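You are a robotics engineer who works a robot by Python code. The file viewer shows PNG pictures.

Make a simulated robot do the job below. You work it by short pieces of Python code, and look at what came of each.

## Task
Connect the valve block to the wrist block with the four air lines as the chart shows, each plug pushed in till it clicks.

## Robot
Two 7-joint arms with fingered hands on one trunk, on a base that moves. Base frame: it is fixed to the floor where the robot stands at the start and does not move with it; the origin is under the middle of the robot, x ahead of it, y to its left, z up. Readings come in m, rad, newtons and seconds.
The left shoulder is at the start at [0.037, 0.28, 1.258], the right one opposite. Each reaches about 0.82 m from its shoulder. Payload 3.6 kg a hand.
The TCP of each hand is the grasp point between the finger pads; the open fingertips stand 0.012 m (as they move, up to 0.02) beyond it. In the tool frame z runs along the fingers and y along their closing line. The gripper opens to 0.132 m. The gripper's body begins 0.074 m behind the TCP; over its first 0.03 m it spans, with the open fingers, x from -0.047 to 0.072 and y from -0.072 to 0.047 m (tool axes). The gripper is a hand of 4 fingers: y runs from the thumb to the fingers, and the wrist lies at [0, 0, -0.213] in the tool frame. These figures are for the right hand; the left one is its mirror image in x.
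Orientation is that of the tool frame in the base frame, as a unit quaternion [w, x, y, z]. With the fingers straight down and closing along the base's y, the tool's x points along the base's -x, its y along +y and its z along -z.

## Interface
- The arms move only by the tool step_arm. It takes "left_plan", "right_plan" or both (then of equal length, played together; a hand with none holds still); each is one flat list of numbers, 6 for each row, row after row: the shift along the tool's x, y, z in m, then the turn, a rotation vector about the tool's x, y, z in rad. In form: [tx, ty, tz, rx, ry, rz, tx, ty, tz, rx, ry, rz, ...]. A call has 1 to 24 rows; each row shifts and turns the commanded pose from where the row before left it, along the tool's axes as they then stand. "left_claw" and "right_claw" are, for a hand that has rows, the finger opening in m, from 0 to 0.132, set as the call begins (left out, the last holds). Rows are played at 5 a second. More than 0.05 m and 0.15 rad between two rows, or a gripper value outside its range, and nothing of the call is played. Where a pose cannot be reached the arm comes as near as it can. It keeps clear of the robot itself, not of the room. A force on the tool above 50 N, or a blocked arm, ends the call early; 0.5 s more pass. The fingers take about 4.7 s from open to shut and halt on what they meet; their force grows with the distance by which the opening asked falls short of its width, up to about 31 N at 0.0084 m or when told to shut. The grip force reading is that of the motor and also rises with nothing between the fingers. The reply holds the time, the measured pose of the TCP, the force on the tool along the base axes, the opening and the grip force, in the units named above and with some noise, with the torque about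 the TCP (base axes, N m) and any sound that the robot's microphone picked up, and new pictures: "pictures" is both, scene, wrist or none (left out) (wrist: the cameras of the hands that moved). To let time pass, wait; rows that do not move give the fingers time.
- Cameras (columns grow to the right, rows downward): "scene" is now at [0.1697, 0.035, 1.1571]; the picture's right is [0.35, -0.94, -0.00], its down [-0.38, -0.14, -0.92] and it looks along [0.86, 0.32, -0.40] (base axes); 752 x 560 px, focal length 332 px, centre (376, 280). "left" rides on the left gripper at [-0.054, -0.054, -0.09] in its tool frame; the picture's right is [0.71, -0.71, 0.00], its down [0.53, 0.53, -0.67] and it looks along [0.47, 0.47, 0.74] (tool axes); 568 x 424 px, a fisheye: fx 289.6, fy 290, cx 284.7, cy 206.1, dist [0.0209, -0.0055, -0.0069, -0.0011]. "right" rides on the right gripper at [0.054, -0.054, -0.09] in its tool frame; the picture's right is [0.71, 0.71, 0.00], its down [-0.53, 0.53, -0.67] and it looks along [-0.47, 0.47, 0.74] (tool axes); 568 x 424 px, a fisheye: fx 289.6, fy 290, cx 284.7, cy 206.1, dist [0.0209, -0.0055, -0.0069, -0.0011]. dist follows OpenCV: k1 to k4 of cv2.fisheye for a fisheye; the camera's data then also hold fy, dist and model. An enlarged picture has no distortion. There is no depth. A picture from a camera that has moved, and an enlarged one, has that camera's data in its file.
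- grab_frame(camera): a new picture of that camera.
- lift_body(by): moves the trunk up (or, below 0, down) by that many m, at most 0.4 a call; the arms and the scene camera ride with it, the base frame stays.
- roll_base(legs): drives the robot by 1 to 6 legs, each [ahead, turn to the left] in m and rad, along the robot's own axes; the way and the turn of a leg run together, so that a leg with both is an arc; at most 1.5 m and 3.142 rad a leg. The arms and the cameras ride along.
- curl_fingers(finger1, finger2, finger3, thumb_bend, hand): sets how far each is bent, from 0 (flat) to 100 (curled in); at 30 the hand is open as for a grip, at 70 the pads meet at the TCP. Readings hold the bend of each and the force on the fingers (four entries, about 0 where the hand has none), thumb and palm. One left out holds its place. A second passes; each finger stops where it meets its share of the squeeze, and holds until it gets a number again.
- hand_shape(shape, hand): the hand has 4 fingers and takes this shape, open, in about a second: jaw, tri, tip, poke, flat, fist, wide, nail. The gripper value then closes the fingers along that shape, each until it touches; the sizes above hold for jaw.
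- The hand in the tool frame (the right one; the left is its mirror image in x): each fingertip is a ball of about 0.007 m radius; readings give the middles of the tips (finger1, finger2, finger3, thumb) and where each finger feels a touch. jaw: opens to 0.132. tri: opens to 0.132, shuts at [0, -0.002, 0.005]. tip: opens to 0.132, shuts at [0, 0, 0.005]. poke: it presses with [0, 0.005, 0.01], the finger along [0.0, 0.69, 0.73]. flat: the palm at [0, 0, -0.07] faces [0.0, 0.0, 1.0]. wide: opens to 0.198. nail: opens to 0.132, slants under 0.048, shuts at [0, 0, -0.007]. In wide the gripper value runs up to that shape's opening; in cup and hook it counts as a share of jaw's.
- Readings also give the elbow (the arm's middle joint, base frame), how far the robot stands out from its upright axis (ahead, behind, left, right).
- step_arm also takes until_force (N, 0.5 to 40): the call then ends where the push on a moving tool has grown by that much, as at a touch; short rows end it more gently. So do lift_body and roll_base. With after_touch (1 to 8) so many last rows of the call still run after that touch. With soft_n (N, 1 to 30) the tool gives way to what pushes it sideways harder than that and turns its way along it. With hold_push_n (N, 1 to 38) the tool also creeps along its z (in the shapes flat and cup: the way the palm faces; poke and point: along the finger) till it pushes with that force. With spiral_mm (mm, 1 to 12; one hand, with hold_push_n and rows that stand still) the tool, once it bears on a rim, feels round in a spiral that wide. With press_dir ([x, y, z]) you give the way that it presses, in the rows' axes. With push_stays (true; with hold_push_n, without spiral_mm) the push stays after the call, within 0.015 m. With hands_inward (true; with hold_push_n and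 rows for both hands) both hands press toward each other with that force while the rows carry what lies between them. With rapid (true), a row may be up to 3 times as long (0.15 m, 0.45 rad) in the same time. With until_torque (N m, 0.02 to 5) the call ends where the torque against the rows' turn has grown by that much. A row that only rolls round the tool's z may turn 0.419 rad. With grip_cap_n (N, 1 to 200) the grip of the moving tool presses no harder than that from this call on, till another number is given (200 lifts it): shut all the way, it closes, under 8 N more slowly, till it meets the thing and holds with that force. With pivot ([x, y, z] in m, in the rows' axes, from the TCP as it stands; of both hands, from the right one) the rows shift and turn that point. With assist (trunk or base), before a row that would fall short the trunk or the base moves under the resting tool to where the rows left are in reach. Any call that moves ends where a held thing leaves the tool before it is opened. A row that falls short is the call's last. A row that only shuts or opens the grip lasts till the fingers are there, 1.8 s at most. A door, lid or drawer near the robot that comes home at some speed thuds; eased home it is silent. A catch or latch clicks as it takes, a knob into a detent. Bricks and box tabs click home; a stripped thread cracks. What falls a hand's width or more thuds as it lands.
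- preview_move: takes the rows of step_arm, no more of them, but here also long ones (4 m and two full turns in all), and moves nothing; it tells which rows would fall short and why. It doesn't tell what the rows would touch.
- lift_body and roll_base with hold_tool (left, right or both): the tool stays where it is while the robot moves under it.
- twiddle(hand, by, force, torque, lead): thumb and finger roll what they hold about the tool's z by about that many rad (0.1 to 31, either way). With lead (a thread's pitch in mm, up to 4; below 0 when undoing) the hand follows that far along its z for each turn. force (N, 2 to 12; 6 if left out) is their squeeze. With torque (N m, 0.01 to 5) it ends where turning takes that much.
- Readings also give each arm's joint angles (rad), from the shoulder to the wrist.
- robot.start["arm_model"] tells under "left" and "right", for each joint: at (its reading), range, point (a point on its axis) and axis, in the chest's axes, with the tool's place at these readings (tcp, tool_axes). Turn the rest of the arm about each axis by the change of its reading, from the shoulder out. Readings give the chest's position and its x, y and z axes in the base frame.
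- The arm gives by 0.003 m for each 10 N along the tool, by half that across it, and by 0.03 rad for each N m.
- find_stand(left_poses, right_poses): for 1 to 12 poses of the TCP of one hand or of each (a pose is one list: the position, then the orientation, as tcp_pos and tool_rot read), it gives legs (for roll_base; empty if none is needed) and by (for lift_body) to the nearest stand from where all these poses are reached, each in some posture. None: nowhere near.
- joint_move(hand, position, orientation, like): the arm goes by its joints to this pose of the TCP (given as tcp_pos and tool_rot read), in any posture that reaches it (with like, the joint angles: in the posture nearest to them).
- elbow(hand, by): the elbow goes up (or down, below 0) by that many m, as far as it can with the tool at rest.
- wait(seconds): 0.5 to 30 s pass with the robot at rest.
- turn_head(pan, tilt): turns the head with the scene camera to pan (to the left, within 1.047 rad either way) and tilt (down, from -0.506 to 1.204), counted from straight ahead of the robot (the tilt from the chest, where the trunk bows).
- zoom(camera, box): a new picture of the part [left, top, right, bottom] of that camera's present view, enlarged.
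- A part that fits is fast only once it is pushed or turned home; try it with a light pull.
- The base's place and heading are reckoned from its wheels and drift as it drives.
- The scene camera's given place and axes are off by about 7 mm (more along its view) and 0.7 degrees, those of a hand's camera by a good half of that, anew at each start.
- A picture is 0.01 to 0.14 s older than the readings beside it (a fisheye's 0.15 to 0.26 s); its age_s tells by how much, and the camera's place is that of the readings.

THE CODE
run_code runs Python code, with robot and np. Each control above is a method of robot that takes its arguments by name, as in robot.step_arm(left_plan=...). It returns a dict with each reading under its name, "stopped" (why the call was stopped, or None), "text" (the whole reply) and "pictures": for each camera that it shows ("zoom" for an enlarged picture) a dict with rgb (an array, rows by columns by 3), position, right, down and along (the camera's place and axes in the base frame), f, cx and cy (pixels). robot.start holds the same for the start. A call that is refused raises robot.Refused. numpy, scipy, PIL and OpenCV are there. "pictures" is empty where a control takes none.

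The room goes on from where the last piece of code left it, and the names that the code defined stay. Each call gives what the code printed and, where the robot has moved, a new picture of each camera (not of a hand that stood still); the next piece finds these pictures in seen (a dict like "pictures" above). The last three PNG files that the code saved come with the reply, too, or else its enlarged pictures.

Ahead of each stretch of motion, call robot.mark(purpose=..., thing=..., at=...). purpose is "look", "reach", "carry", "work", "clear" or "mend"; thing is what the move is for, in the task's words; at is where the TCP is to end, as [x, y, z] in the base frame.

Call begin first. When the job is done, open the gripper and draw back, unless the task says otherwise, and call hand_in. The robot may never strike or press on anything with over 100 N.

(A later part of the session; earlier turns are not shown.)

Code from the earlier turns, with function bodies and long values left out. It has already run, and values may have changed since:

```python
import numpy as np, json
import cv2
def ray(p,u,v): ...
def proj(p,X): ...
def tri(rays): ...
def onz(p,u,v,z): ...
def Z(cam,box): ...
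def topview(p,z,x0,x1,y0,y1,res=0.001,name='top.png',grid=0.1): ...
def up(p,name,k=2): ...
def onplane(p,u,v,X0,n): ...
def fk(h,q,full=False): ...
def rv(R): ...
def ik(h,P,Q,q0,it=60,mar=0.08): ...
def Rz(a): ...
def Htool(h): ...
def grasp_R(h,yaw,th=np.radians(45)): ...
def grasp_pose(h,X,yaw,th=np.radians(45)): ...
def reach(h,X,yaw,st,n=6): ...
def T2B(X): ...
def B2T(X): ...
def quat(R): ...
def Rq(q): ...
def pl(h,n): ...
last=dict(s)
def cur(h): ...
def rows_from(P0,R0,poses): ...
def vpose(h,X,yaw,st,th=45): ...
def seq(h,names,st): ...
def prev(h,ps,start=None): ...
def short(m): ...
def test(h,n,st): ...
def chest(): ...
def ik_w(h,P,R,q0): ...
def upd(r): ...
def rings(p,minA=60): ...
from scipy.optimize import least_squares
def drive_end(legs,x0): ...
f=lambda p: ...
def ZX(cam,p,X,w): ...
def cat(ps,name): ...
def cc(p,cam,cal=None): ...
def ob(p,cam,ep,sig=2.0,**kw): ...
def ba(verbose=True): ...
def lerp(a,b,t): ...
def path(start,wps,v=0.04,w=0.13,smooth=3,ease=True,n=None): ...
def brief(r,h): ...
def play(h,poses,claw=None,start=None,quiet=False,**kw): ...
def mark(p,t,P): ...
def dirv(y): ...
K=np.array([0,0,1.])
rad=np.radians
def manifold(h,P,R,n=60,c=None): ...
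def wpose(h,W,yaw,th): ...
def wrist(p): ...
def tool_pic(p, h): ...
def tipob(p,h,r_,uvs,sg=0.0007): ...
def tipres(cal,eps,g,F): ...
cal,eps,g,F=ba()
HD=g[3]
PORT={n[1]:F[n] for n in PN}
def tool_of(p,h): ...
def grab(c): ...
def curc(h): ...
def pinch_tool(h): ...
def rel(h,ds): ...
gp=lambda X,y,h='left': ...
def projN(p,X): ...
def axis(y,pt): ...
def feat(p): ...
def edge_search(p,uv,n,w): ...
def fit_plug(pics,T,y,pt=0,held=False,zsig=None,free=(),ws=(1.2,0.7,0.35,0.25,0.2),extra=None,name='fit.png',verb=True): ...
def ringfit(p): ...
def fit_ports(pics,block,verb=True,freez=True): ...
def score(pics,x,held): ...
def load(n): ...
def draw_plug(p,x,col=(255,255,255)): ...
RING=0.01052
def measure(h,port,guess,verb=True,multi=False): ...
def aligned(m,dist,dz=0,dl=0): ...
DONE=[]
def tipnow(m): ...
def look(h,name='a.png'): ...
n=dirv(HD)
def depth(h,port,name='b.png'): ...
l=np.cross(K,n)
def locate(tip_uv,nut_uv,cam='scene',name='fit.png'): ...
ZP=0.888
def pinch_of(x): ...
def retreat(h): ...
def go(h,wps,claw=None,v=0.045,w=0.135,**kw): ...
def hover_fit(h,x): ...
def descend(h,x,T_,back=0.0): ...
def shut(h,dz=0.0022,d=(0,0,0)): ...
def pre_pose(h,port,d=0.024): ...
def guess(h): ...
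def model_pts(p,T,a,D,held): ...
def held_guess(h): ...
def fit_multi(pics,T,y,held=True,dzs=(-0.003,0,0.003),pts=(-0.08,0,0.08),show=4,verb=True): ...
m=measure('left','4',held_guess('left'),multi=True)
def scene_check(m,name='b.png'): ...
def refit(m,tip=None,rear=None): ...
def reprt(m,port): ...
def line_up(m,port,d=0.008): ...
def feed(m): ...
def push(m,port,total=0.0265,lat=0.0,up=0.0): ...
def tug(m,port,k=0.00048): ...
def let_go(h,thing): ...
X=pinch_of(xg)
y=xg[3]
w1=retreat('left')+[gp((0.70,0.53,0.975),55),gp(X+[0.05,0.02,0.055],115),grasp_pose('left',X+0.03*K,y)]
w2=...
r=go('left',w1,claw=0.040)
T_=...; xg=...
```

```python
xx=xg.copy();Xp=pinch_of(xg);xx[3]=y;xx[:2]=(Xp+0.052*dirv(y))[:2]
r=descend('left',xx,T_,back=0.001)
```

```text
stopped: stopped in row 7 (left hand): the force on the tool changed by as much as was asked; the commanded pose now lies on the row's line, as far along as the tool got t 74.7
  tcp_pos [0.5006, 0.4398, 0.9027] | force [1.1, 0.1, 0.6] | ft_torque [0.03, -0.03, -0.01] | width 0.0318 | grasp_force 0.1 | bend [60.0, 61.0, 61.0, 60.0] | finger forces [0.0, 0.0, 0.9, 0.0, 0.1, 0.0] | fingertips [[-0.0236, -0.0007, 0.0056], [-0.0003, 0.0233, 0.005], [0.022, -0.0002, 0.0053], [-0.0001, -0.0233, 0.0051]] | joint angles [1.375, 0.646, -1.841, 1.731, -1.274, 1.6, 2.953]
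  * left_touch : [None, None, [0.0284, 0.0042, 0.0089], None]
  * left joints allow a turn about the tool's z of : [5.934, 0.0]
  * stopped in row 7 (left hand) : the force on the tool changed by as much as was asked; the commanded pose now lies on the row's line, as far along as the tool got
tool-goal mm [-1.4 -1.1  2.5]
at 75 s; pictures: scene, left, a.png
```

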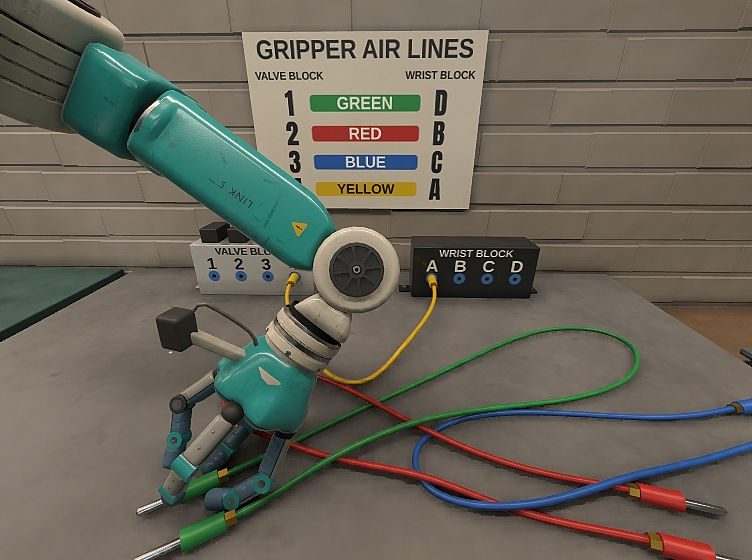

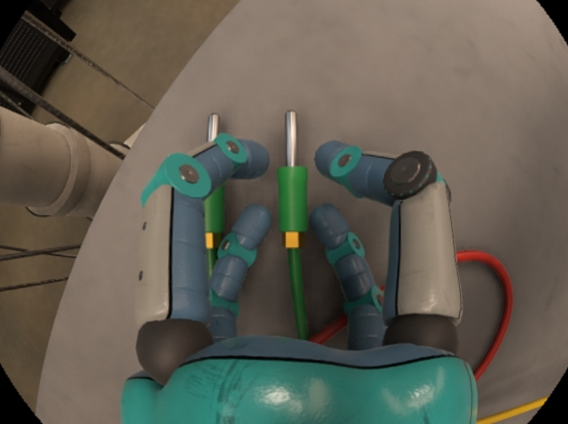

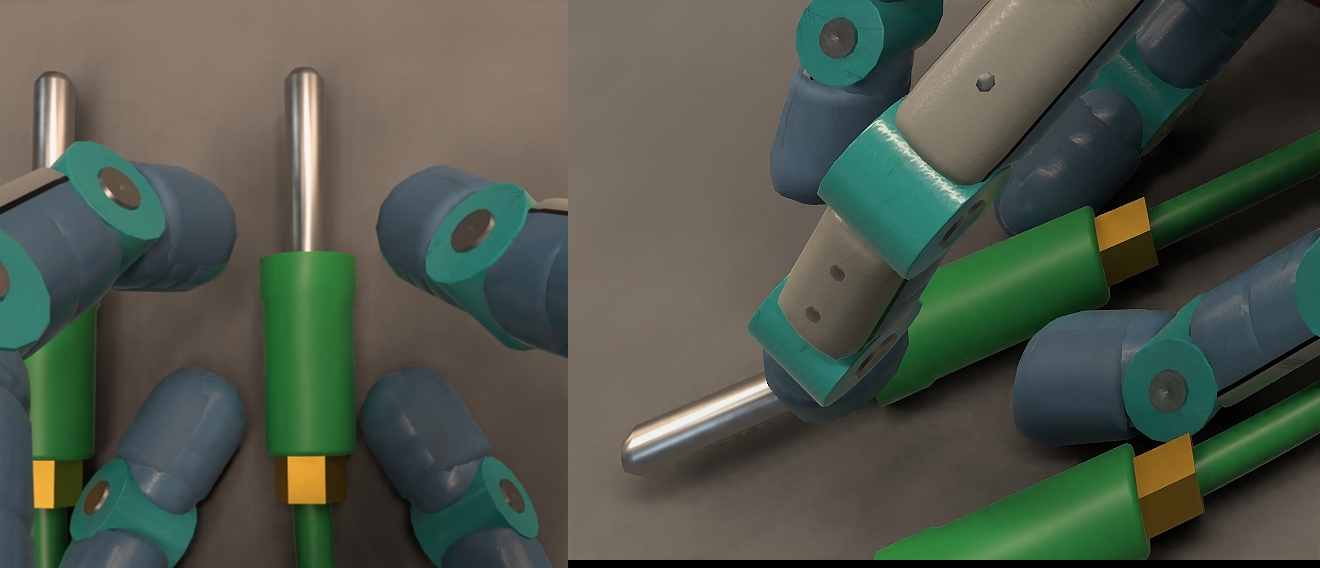

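```python
def fit_ports(pics,block,verb=True):
    names='1234' if block in '1234' else 'ABCD';obs=[]
    for p in pics:
        for pts in ringfit(p):
            c=pts.mean(0);ds=[np.linalg.norm(onplane(p,*c,PORT[n],dirv(HD))-PORT[n]) for n in names];i=int(np.argmin(ds))
            if ds[i]<0.022: obs.append((p,i,pts))
    i0=names.index(block)
    def res(x):
        r=[];n=dirv(x[3]);l=np.cross(K,n)
        for p,i,pts in obs:
            C=x[:3]-l*0.05*(i-i0)
            d=np.outer((pts[:,0]-p['cx'])/p['f'],p['right'])+np.outer((pts[:,1]-p['cy'])/p['f'],p['down'])+p['along']
            X=p['position']+d*(((C-p['position'])@n)/(d@n))[:,None]
            r+=list((np.linalg.norm(X-C,axis=1)-x[4])/1e-4)
        return np.r_[r,(x[3]-HD)/0.01,[(x[4]-(0.01045 if block in '1234' else 0.01053))/0.0001]*10]
    x=np.r_[PORT[block],HD,RING]
    for loss in('soft_l1','cauchy'): o=least_squares(res,x,loss=loss,x_scale=[1e-3]*3+[.01,1e-3]);x=o.x
    if verb:print('ports',[names[i] for _,i,_ in obs],o.x,'d',o.x[:3]-PORT[block],'mad',np.median(abs(o.fun)).round(2),'ring',round(o.x[4]*1000,3))
    return o.x[:3],o.x[3]
def grip_ok(h):
    f=last[h+'_finger forces'];t_=np.array(last[h+'_fingertips']);rr=(abs(t_[1,1])+abs(t_[2,0]))/2
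    return min(f[1],f[2])>15 and max(f[0],f[3])<2 and 0.0125<rr<0.019
r=shut('left',0.0024)
if grip_ok('left'):
    mark('carry','green plug to valve block port 1',grasp_pose('left',PORT['1']-0.022*n,HD)[0]);P,R=cur('left')
    r=go('left',[(P+0.028*K,R),gp((0.525,0.54,0.915),108),gp((0.63,0.63,0.92),60),gp((0.71,0.64,0.925),15),pre_pose('left','1',0.029)],v=0.03,w=0.12)
    if r and not r['stopped']: m=measure('left','1',held_guess('left'),multi=True);scene_check(m)
```

```text
stopped: None t 76.6
  tcp_pos [0.5011, 0.4412, 0.9003] | force [0.0, 0.1, 1.0] | ft_torque [0.02, 0.01, 0.01] | width 0.0092 | grasp_force 21.4 | bend [71.0, 66.0, 66.0, 71.0] | finger forces [0.0, 21.4, 21.5, 0.1, 0.0, 0.0] | fingertips [[-0.0059, -0.0002, 0.0041], [0.0003, 0.0143, 0.0029], [0.0151, 0.0004, 0.003], [0.0001, -0.0026, 0.0022]] | joint angles [1.372, 0.642, -1.843, 1.724, -1.276, 1.6, 2.951]
  * left_mean force : [0.29, 0.06, 1.27]
  * left_touch : [None, [0.003, 0.0122, 0.0054], [0.0134, 0.0036, 0.004], None]
  * left joints allow a turn about the tool's z of : [5.934, -0.349]
[0.5021 0.4406 0.8999]
21 rows None
stopped: None t 81.4
  tcp_pos [0.7726, 0.6479, 0.9382] | force [-0.3, -1.2, -0.1] | ft_torque [-0.01, -0.01, 0.06] | width 0.0091 | grasp_force 22.3 | bend [71.0, 66.0, 66.0, 72.0] | finger forces [0.0, 21.9, 22.4, 0.1, 0.1, 0.0] | fingertips [[-0.0059, -0.0002, 0.0041], [-0.0005, 0.0158, 0.0041], [0.014, 0.0, 0.0032], [-0.0002, -0.0012, 0.0023]] | joint angles [1.052, 1.447, -1.653, 1.885, -2.855, 0.791, 1.059]
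  * left_touch : [None, [0.0029, 0.0134, 0.0055], [0.0122, 0.0027, 0.005], None]
  * left joints allow a turn about the tool's z of : [4.014, -3.316]
    cand 59.3 [ 0.8191  0.6559  0.9231  0.1708 -0.0365]
    cand 59.3 [ 0.8191  0.6559  0.9231  0.1704 -0.0361]
    cand 59.1 [ 0.8191  0.6558  0.923   0.1699 -0.0352]
   {'stem': (17, 0.1), 'tip': (7, -0.0), 'front': (13, -0.0), 'rear': (9, -0.0), 'nut': (5, 0.0), 'body': (2, 0.5), 'collar': (4, -0.8)}
   {'stem': (16, -0.0), 'tip': (7, -0.0), 'front': (12, -0.0), 'rear': (0, 0.0), 'nut': (0, 0.0), 'body': (0, 0.6), 'collar': (0, -1.2)}
   {'stem': (0, 0.5), 'tip': (0, -0.0), 'front': (11, -0.3), 'rear': (9, -0.2), 'nut': (5, 0.5), 'body': (2, 0.4), 'collar': (0, -1.2)}
ports ['1', '2', '3'] [0.8445 0.6616 0.9196 0.1667 0.0104] d [-0.0014 -0.0005 -0.0007] mad 0.47 ring 10.426
tip-port mm [-25.96  -1.53   3.47] yaw 0.0091 pitch -0.0354  in tool [0.0213 0.0015 0.045 ] [0.6471 0.0108 0.7623]
at 81 s; pictures: scene, left, a.png, fit.png, b.png
```

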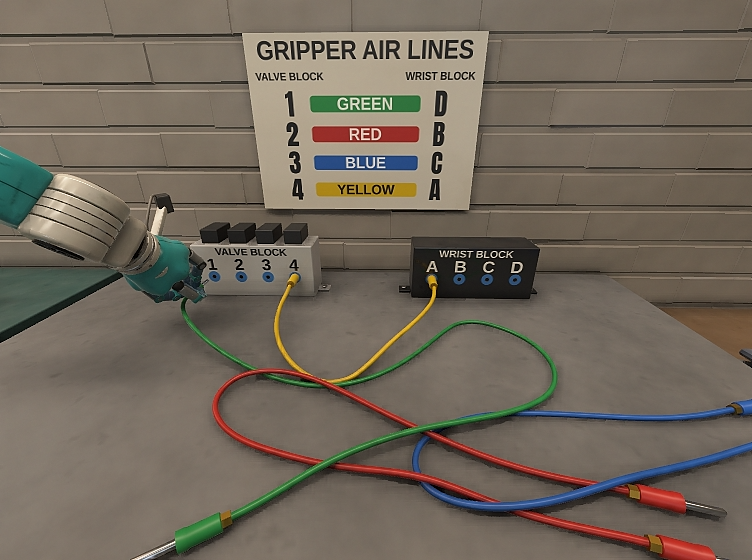

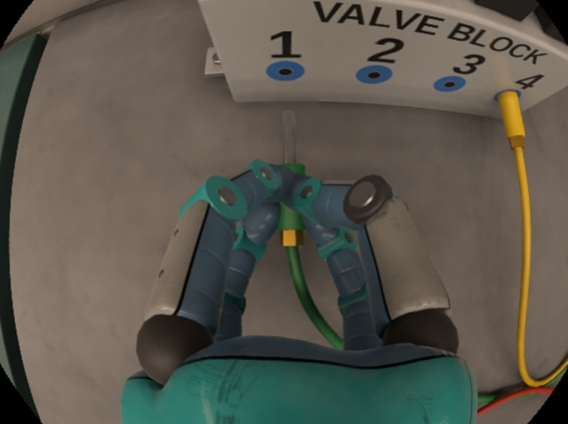

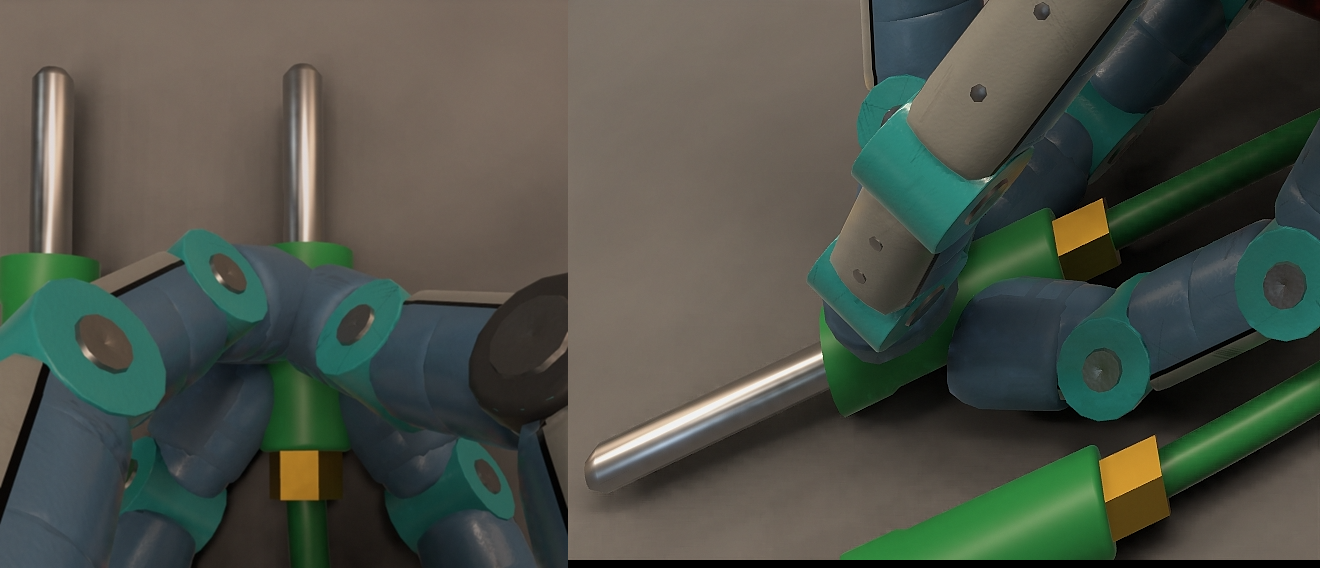

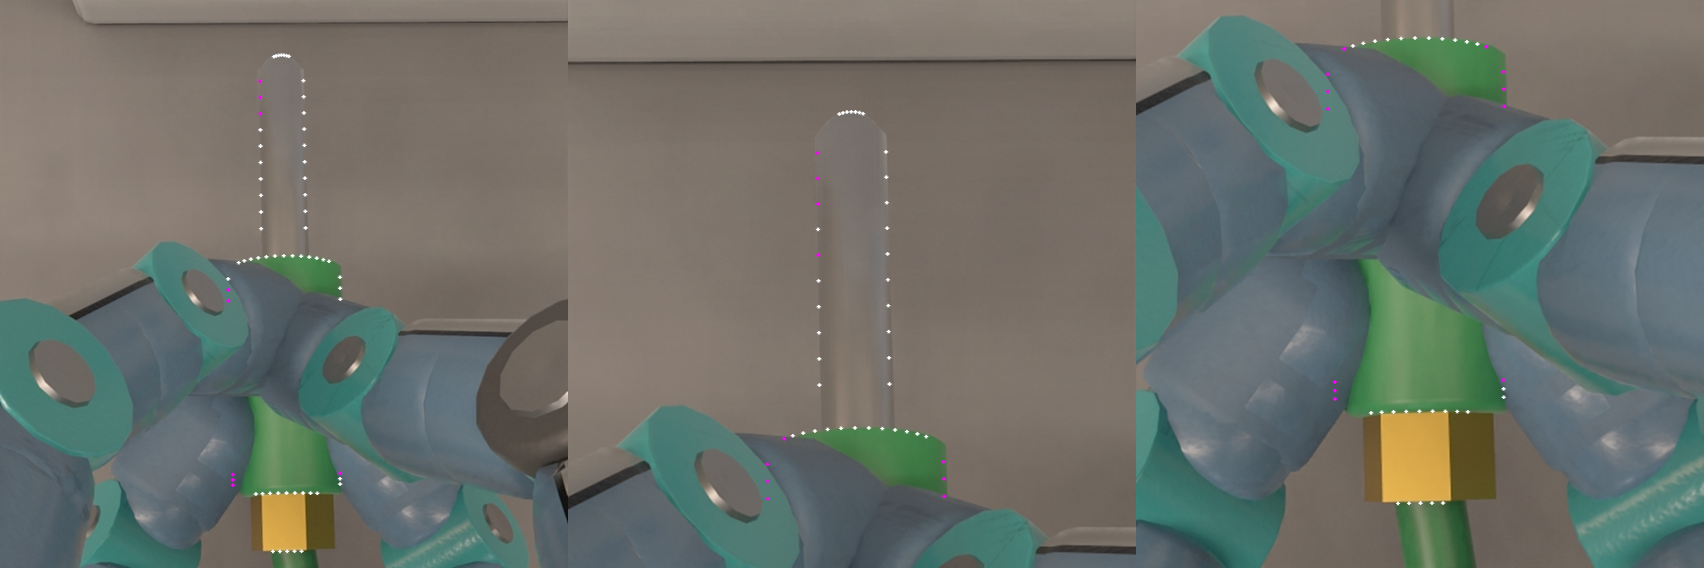

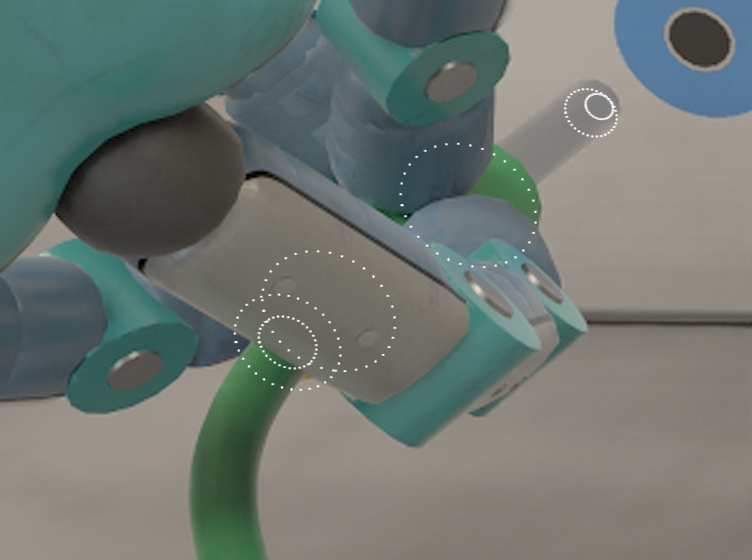

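```python
mm=prev('left',[aligned(m,d) for d in(0.008,0,-0.012,-0.025,-0.04)],start=(m['P'],m['R']));print(mm)
if not mm:
    mark('work','push green plug into port 1',aligned(m,-0.030)[0])
    e=line_up(m,'1')
    if np.abs(e[1:]).max()<2.5: r=feed(m)
```

```text
None
ports ['1', '2', '3'] [0.8456 0.6615 0.9209 0.1671 0.0103] d [-0.0003 -0.0007  0.0006] mad 0.83 ring 10.314
tip-port mm [-7.78  0.19 -0.67] -0.0045618977930341476 0.0030189623511897184
stopped: None t 85.3
  tcp_pos [0.808, 0.6545, 0.9342] | force [-3.3, -0.5, -0.3] | ft_torque [-0.06, 0.02, 0.02] | width 0.0092 | grasp_force 31.3 | bend [71.0, 66.0, 66.0, 72.0] | finger forces [0.0, 27.8, 27.1, 0.0, 0.0, 0.0] | fingertips [[-0.0059, -0.0002, 0.0041], [-0.0005, 0.0158, 0.0041], [0.014, 0.0, 0.0032], [-0.0002, -0.0012, 0.0023]] | joint angles [0.838, 1.375, -1.333, 1.735, -2.793, 0.75, 0.846]
  * left_touch : [None, [0.0028, 0.0131, 0.0062], [0.0113, 0.0023, 0.0048], None]
  * left joints allow a turn about the tool's z of : [4.014, -3.316]
[11.4  1.7  0.1]
at 85 s; pictures: scene, left, b.png, a.png
```

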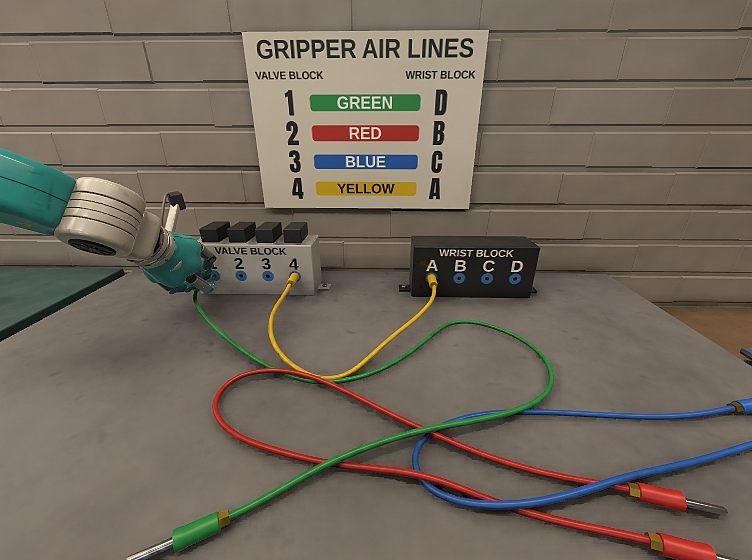

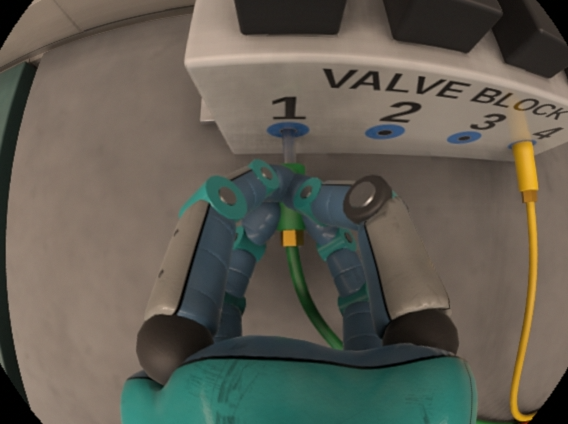

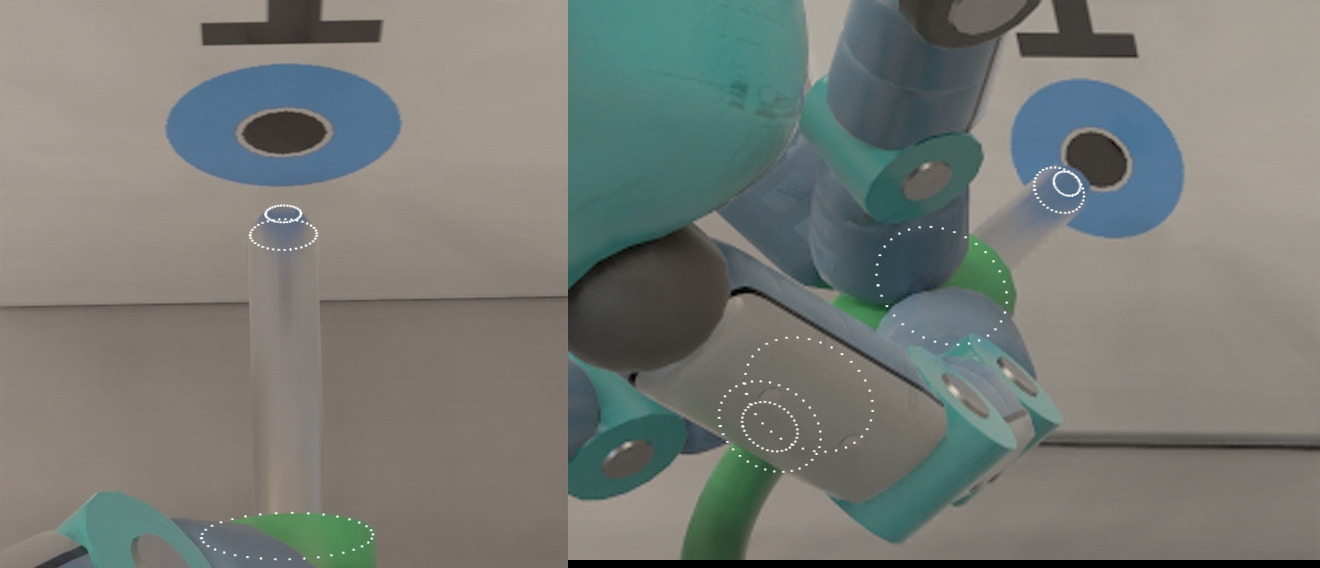

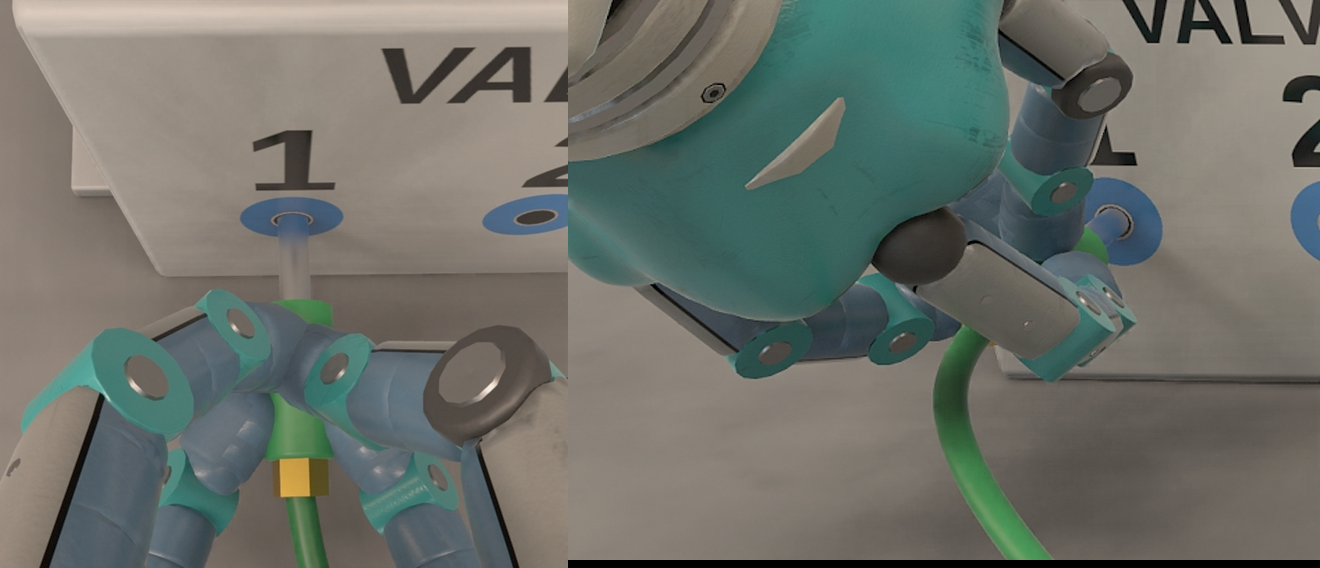

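```python
def finish(m,port,thing,**kw):
    r=push(m,port,**kw)
    if 'snap' in str(r.get('heard')) or 'click' in str(r.get('heard')):
        if tug(m,port,k=0.00058):
            let_go(m['h'],thing);DONE.append(port);return True
    return False
print(finish(m,'1','green plug in port 1'))
```

```text
stopped: None t 88.4
  tcp_pos [0.8265, 0.6592, 0.9325] | force [-16.2, -1.4, 2.2] | ft_torque [-0.01, 0.1, -0.01] | width 0.0095 | grasp_force 31.2 | bend [71.0, 66.0, 66.0, 72.0] | finger forces [0.0, 29.9, 27.6, 0.0, 0.0, 0.0] | fingertips [[-0.0059, -0.0002, 0.0041], [-0.0005, 0.0158, 0.0041], [0.014, 0.0, 0.0032], [-0.0002, -0.0012, 0.0023]] | joint angles [0.867, 1.332, -1.339, 1.634, -2.733, 0.709, 0.78]
  * left_touch : [None, [0.003, 0.0128, 0.0059], [0.0122, 0.0027, 0.0056], None]
  * left joints allow a turn about the tool's z of : [4.189, -3.316]
  * heard : snap
[30.4  1.  -2.1]
stopped: None t 90.1
  tcp_pos [0.8271, 0.6584, 0.9328] | force [6.4, 1.0, -1.3] | ft_torque [0.03, -0.08, 0.01] | width 0.0094 | grasp_force 31.3 | bend [71.0, 66.0, 66.0, 72.0] | finger forces [0.0, 31.9, 30.0, 0.0, 0.0, 0.0] | fingertips [[-0.0059, -0.0002, 0.0041], [-0.0005, 0.0158, 0.0041], [0.0139, -0.0006, 0.0046], [-0.0002, -0.0012, 0.0023]] | joint angles [0.848, 1.342, -1.323, 1.66, -2.77, 0.723, 0.808]
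  * left_mean force : [6.25, 1.55, -0.53]
  * left_touch : [None, [0.0031, 0.0126, 0.0065], [0.0123, 0.0033, 0.0059], None]
  * left joints allow a turn about the tool's z of : [4.189, -3.316]
pull 6.418768137968816 moved 0.0004620859633429248
stopped: None t 91.4
  tcp_pos [0.8231, 0.6577, 0.9316] | force [-0.1, -0.1, -0.3] | ft_torque [0.01, 0.01, -0.03] | width 0.0 | grasp_force 0.1 | bend [68.0, 59.0, 59.0, 69.0] | finger forces [0.0, 0.0, 0.0, 0.0, 0.1, 0.0] | fingertips [[-0.0086, -0.0006, 0.0064], [0.0009, 0.0255, 0.0061], [0.0249, 0.0, 0.0053], [-0.0002, -0.0078, 0.0049]] | joint angles [0.848, 1.346, -1.325, 1.669, -2.765, 0.726, 0.808]
  * left_mean force : [2.05, 0.52, -0.16]
True
at 91 s; pictures: scene, left, b.png
```

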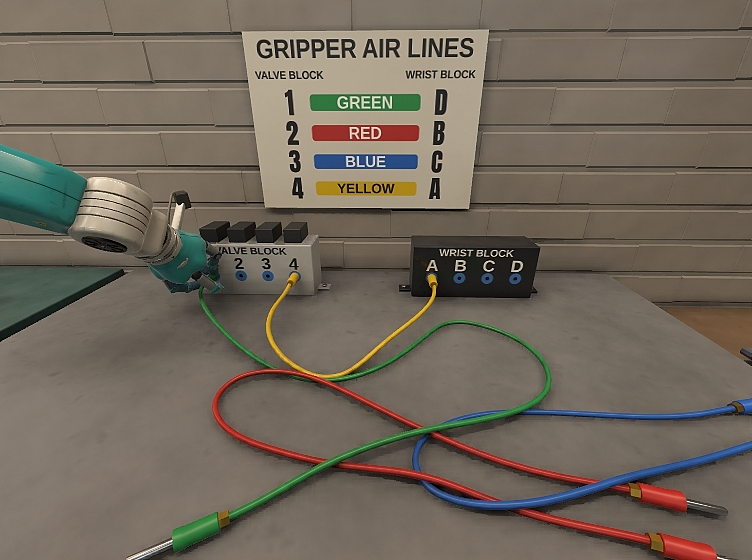

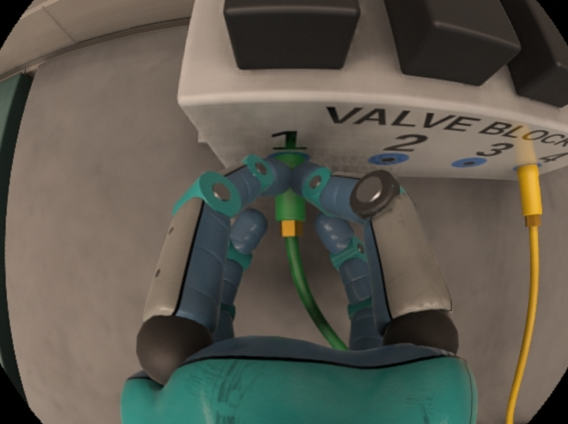

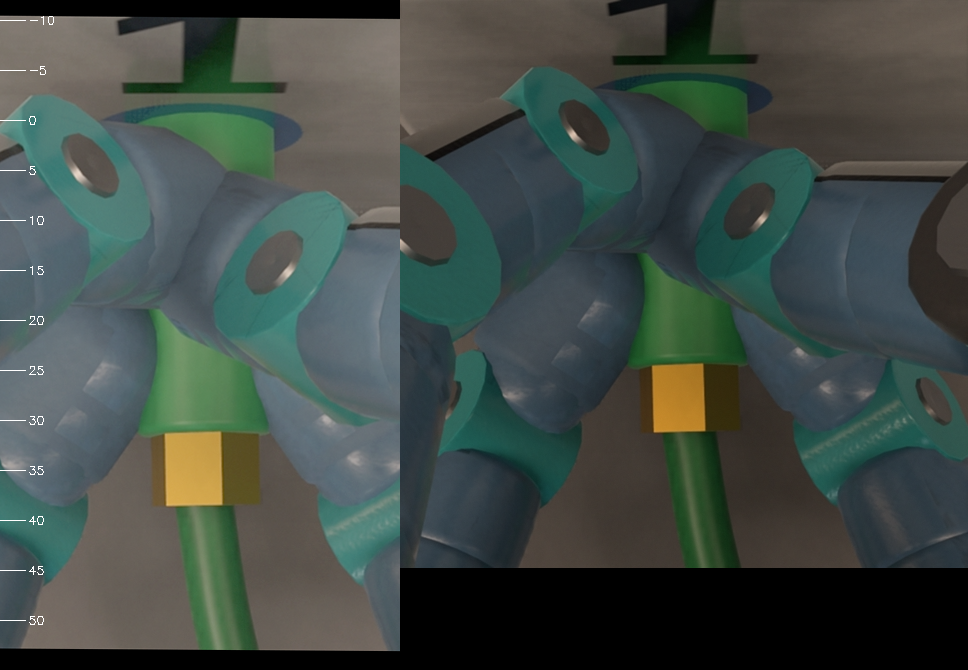

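```python
def rob(): x_=last['robot x, y, heading'];return np.array([x_[0],x_[1],0]),x_[2]
c,hd=rob()
park=grasp_pose('left',c+Rz(hd)@np.array([0.46,0.33,1.06]),hd+rad(-15))
mark('clear','green plug in port 1',park[0])
r=go('left',retreat('left')+[park],claw=0.040)
def virt(ps,dl):
    c,_=rob();D=Rz(-dl);return [(c+D@(P-c),D@R) for P,R in ps]
gr=lambda X,y:grasp_pose('right',X,rad(y))
def pk(nm): d=F[nm+'T']-F[nm+'N'];y=np.arctan2(d[1],d[0]);return np.r_[F[nm+'N'][:2]+0.0635*dirv(y)[:2],ZP,y,0]
def pickposes(h,x): X=pinch_of(x);return [grasp_pose(h,X+0.04*K,x[3]),grasp_pose(h,X,x[3]),grasp_pose(h,X+0.04*K,x[3])]
def portposes(h,p): return [pre_pose(h,p),pre_pose(h,p,-0.04),grasp_pose(h,PORT[p]-0.08*n+0.06*K,HD)]
for T in(33,38,43):
    dl=HD+rad(T)-hd
    a=pickposes('right',pk('Gn'))+[gr((0.68,0.3,0.96),70)]+portposes('right','D')+[gr((0.78,-0.02,0.97),-35)]+pickposes('right',pk('Bf'))+[gr((0.76,0.1,0.97),-20)]+portposes('right','3')
    print(T,prev('right',virt(a,dl)))
topview(cc(grab('scene'),'scene'),0.886,0.35,1.0,-0.25,0.85);
```

```text
8 rows None
stopped: None t 93.5
  tcp_pos [0.6954, 0.4951, 1.0743] | force [-0.1, 1.4, -0.2] | ft_torque [-0.01, 0.01, -0.02] | width 0.0398 | grasp_force 0.0 | bend [58.0, 58.0, 58.0, 58.0] | finger forces [0.1, 0.0, 0.1, 0.0, 0.0, 0.0] | fingertips [[-0.0271, 0.0003, 0.0059], [-0.0002, 0.0273, 0.0053], [0.0258, -0.0006, 0.0052], [0.0001, -0.0259, 0.0042]] | joint angles [1.107, 1.637, -1.276, 2.332, -2.309, 0.759, 0.309]
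  * left joints allow a turn about the tool's z of : [3.491, -2.793]
33 None
38 None
43 None
at 93 s; pictures: scene, left, top.png
```

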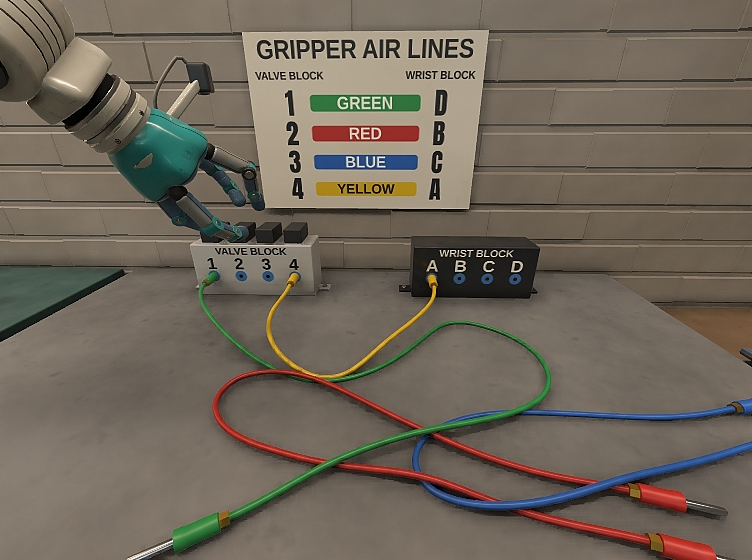

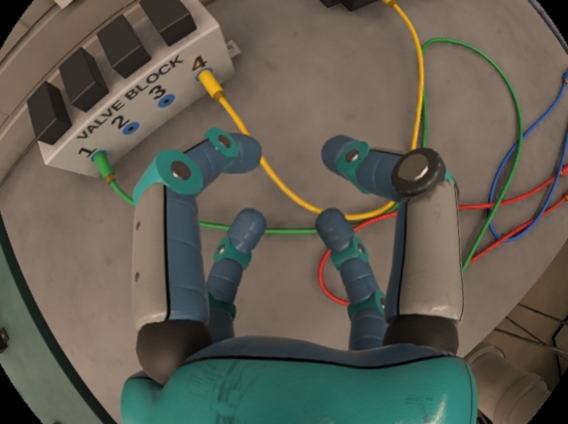

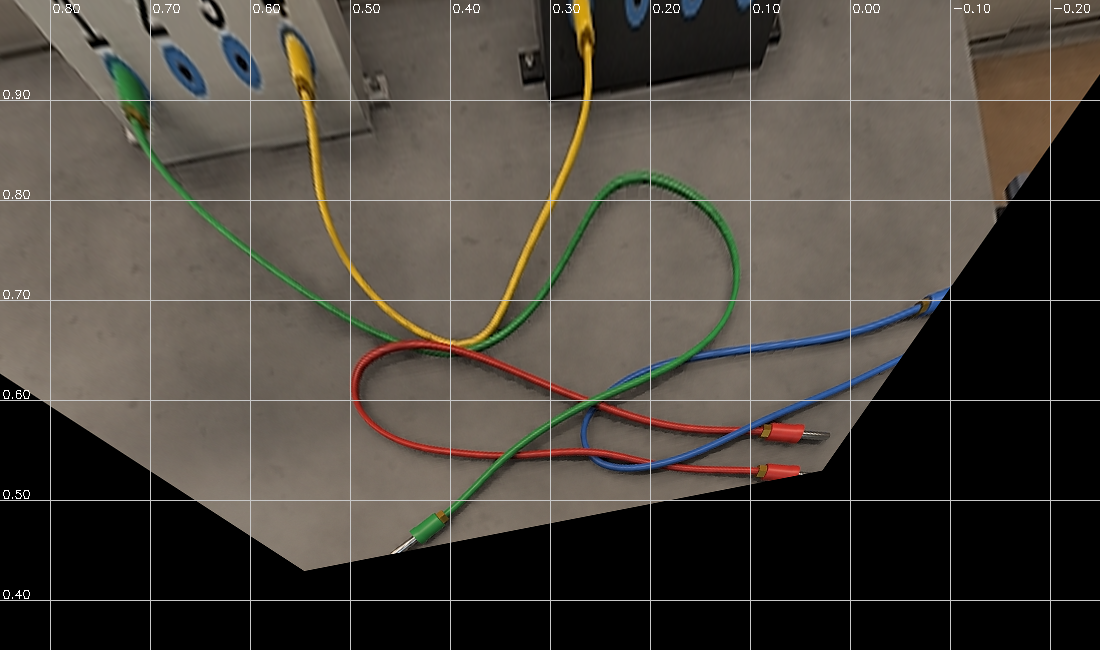

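```python
xgn=locate((126,560),(224,518))
mark('reach','second green air line plug',grasp_pose('right',pinch_of(xgn),xgn[3])[0])
r=upd(robot.roll_base(legs=[[0,float(HD+rad(38)-hd)]]));print(r['stopped'],r['robot x, y, heading'])
r=upd(robot.turn_head(pan=-0.95,tilt=0.62));print(r['stopped'],r['head pan, tilt'])
```

```text
{'stem': (9, 0.2), 'tip': (0, 0.7), 'front': (13, -0.0), 'rear': (9, -0.2), 'nut': (3, 1.0), 'collar': (6, 0.1), 'body': (14, 0.0)}
plug [0.4431 0.4559 0.888  2.2397 0.0002] yaw deg 128.3230525181683
None [0.2092, 0.2296, 0.86]
None [-0.951, 0.618]
at 99 s; pictures: scene, right, left, fit.png
```

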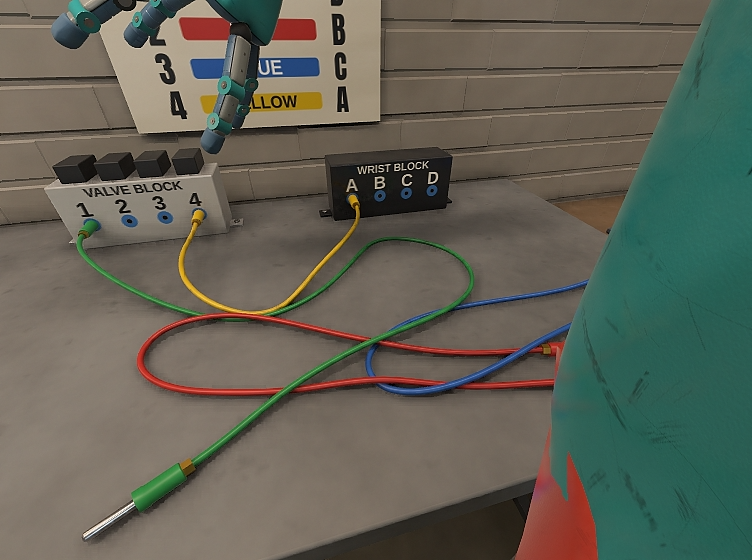

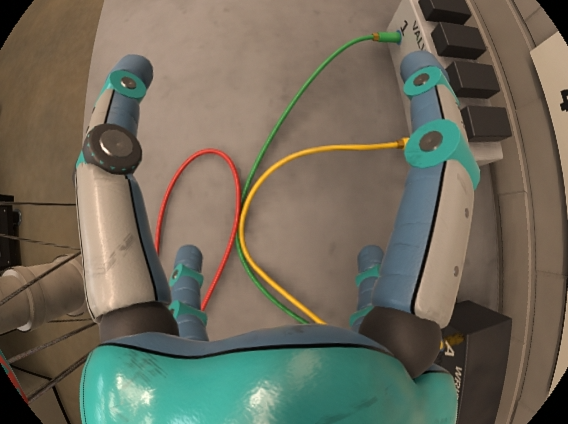

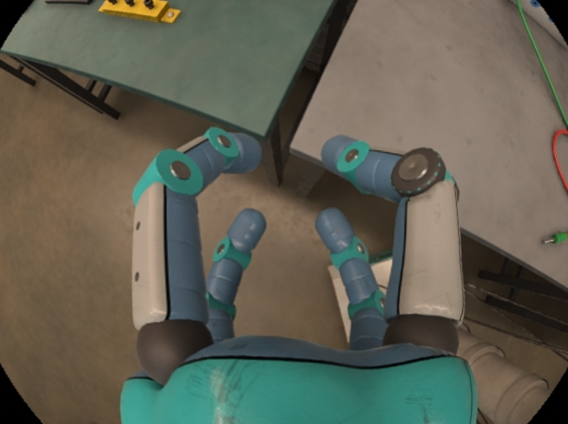

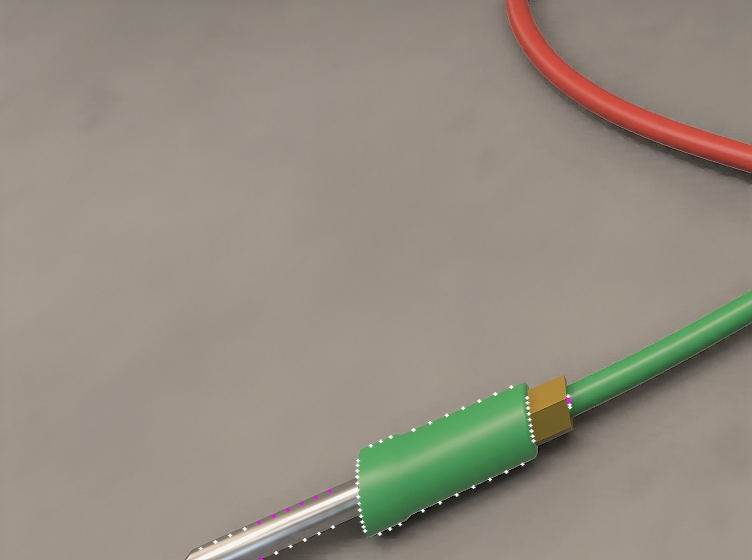

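```python
def reframe():
    global PORT,HD,F,n,l
    S=cc(grab('scene'),'scene');pv=cc(ZX('scene',S,(PORT['2']+PORT['3'])/2,125),'scene');pw=cc(ZX('scene',S,PORT['C'],125),'scene')
    obs=[]
    for p,names in((pv,'1234'),(pw,'ABCD')):
        for pts in ringfit(p):
            e=cv2.fitEllipse(pts.astype('f4'))[0];ds=[np.linalg.norm(onplane(p,*e,PORT[k],dirv(HD))-PORT[k]) for k in names];k=names[int(np.argmin(ds))]
            if k not in DONE and min(ds)<0.022: obs.append((p,k,np.array(e)))
    c0=(PORT['4']+PORT['A'])/2
    mv=lambda x,X:c0+Rz(x[2])@(X-c0)+[x[0],x[1],0]
    o=least_squares(lambda x:np.r_[np.concatenate([proj(p,mv(x,PORT[k])+x[3]*K)-e for p,k,e in obs]),x[3]/0.001,x[2]/0.02],np.zeros(4),x_scale=0.01)
    print([k for _,k,_ in obs],'shift',o.x,'res',o.fun.round(1))
    PORT={k:mv(o.x,X) for k,X in PORT.items()};F={k:mv(o.x,X) for k,X in F.items()};HD+=o.x[2];n=dirv(HD);l=np.cross(K,n)
    return lambda x:np.r_[mv(o.x,x[:3]),x[3]+o.x[2],x[4]]
mvx=reframe();print(mvx(xgn))
xgn=locate((84,539),(187,467))
X=pinch_of(xgn);y=xgn[3]
a=pickposes('right',xgn)+[gr((0.68,0.3,0.96),70)]+portposes('right','D')+[gr((0.78,-0.02,0.97),-35)]+pickposes('right',pk('Bf'))+[gr((0.76,0.1,0.97),-20)]+portposes('right','3')
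print(prev('right',a))
```

```text
['2', '3', 'B', 'C', 'D'] shift [-0.0027  0.0121  0.0189 -0.0006] res [-0.2 -0.   0.2 -0.1 -0.2  0.   0.1 -0.   0.1 -0.  -0.6  0.9]
[0.4393 0.4594 0.888  2.2585 0.0002]
   {'stem': (14, -0.2), 'tip': (4, 1.0), 'front': (13, -0.1), 'rear': (9, 0.1), 'nut': (0, 1.3), 'collar': (6, 0.1), 'body': (14, 0.1)}
plug [ 0.4393  0.4593  0.8878  2.2497 -0.0024] yaw deg 128.8967496863481
row 5, 12 (row 5: joint 5 at its end (1 is at the shoulder); short by 0.048 m and 0.209 rad; another posture of the arm reaches the last pose; with assist the robot looks for a place from which the rows are in reach)
at 99 s; pictures: scene, fit.png
```

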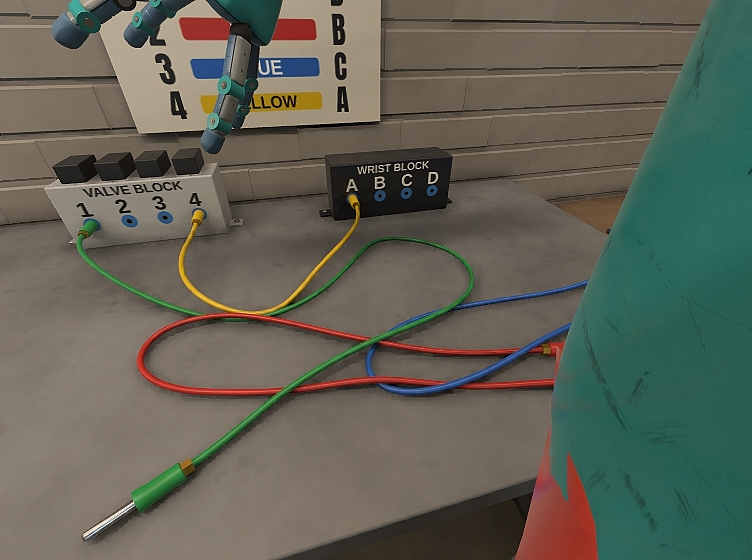

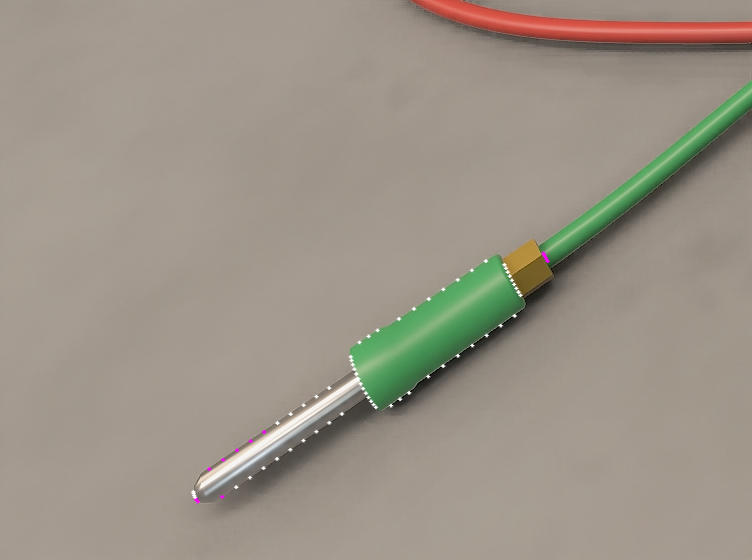

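```python
for d in(0.029,-0.03):
    mf=manifold('right',*pre_pose('right','D',d),70);print(mf[mf[:,5]>0][::2].round(2))
pp=pickposes('right',xgn)
for mid in ([gr((0.62,0.40,0.96),90),gr((0.76,0.28,0.965),45),gr((0.83,0.14,0.945),15)],[gr((0.62,0.40,0.95),80),gr((0.77,0.30,0.955),20),gr((0.83,0.15,0.935),10)]):
    ps=path(pp[1],[pp[2]]+mid+[pre_pose('right','D',0.029)],v=0.045,w=0.14)
    print(len(ps),prev('right',pp[:2]+ps[:19]+[pre_pose('right','D',d) for d in(0.029,0.0,-0.04)]))
```

```text
[]
[[-0.11  1.55 -0.46  2.01 -2.83  0.95  0.93  0.03 -0.6  -0.02]
 [-0.13  1.54 -0.43  2.01 -2.83  0.95  0.91  0.03 -0.59 -0.02]
 [-0.27  1.06  0.06  2.   -2.83  1.12  0.33 -0.02 -0.56 -0.15]
 [-0.27  1.03  0.08  2.   -2.83  1.13  0.29 -0.02 -0.55 -0.16]
 [-0.27  1.03  0.08  2.   -2.83  1.13  0.29 -0.02 -0.55 -0.16]
 [-0.27  1.02  0.08  2.   -2.83  1.13  0.29 -0.02 -0.55 -0.16]
 [-0.27  1.02  0.08  2.   -2.83  1.13  0.29 -0.02 -0.55 -0.16]]
17 row 18, 19, 20 (row 18: joint 5 at its end (1 is at the shoulder); short by 0.011 m and 0.035 rad; another posture of the arm reaches the last pose; with assist the robot looks for a place from which the rows are in reach)
20 row 21, 22, 23 (row 21: joint 5 at its end (1 is at the shoulder); short by 0.029 m and 0.017 rad; another posture of the arm reaches the last pose; with assist the robot looks for a place from which the rows are in reach)
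at 99 s; pictures: scene
```

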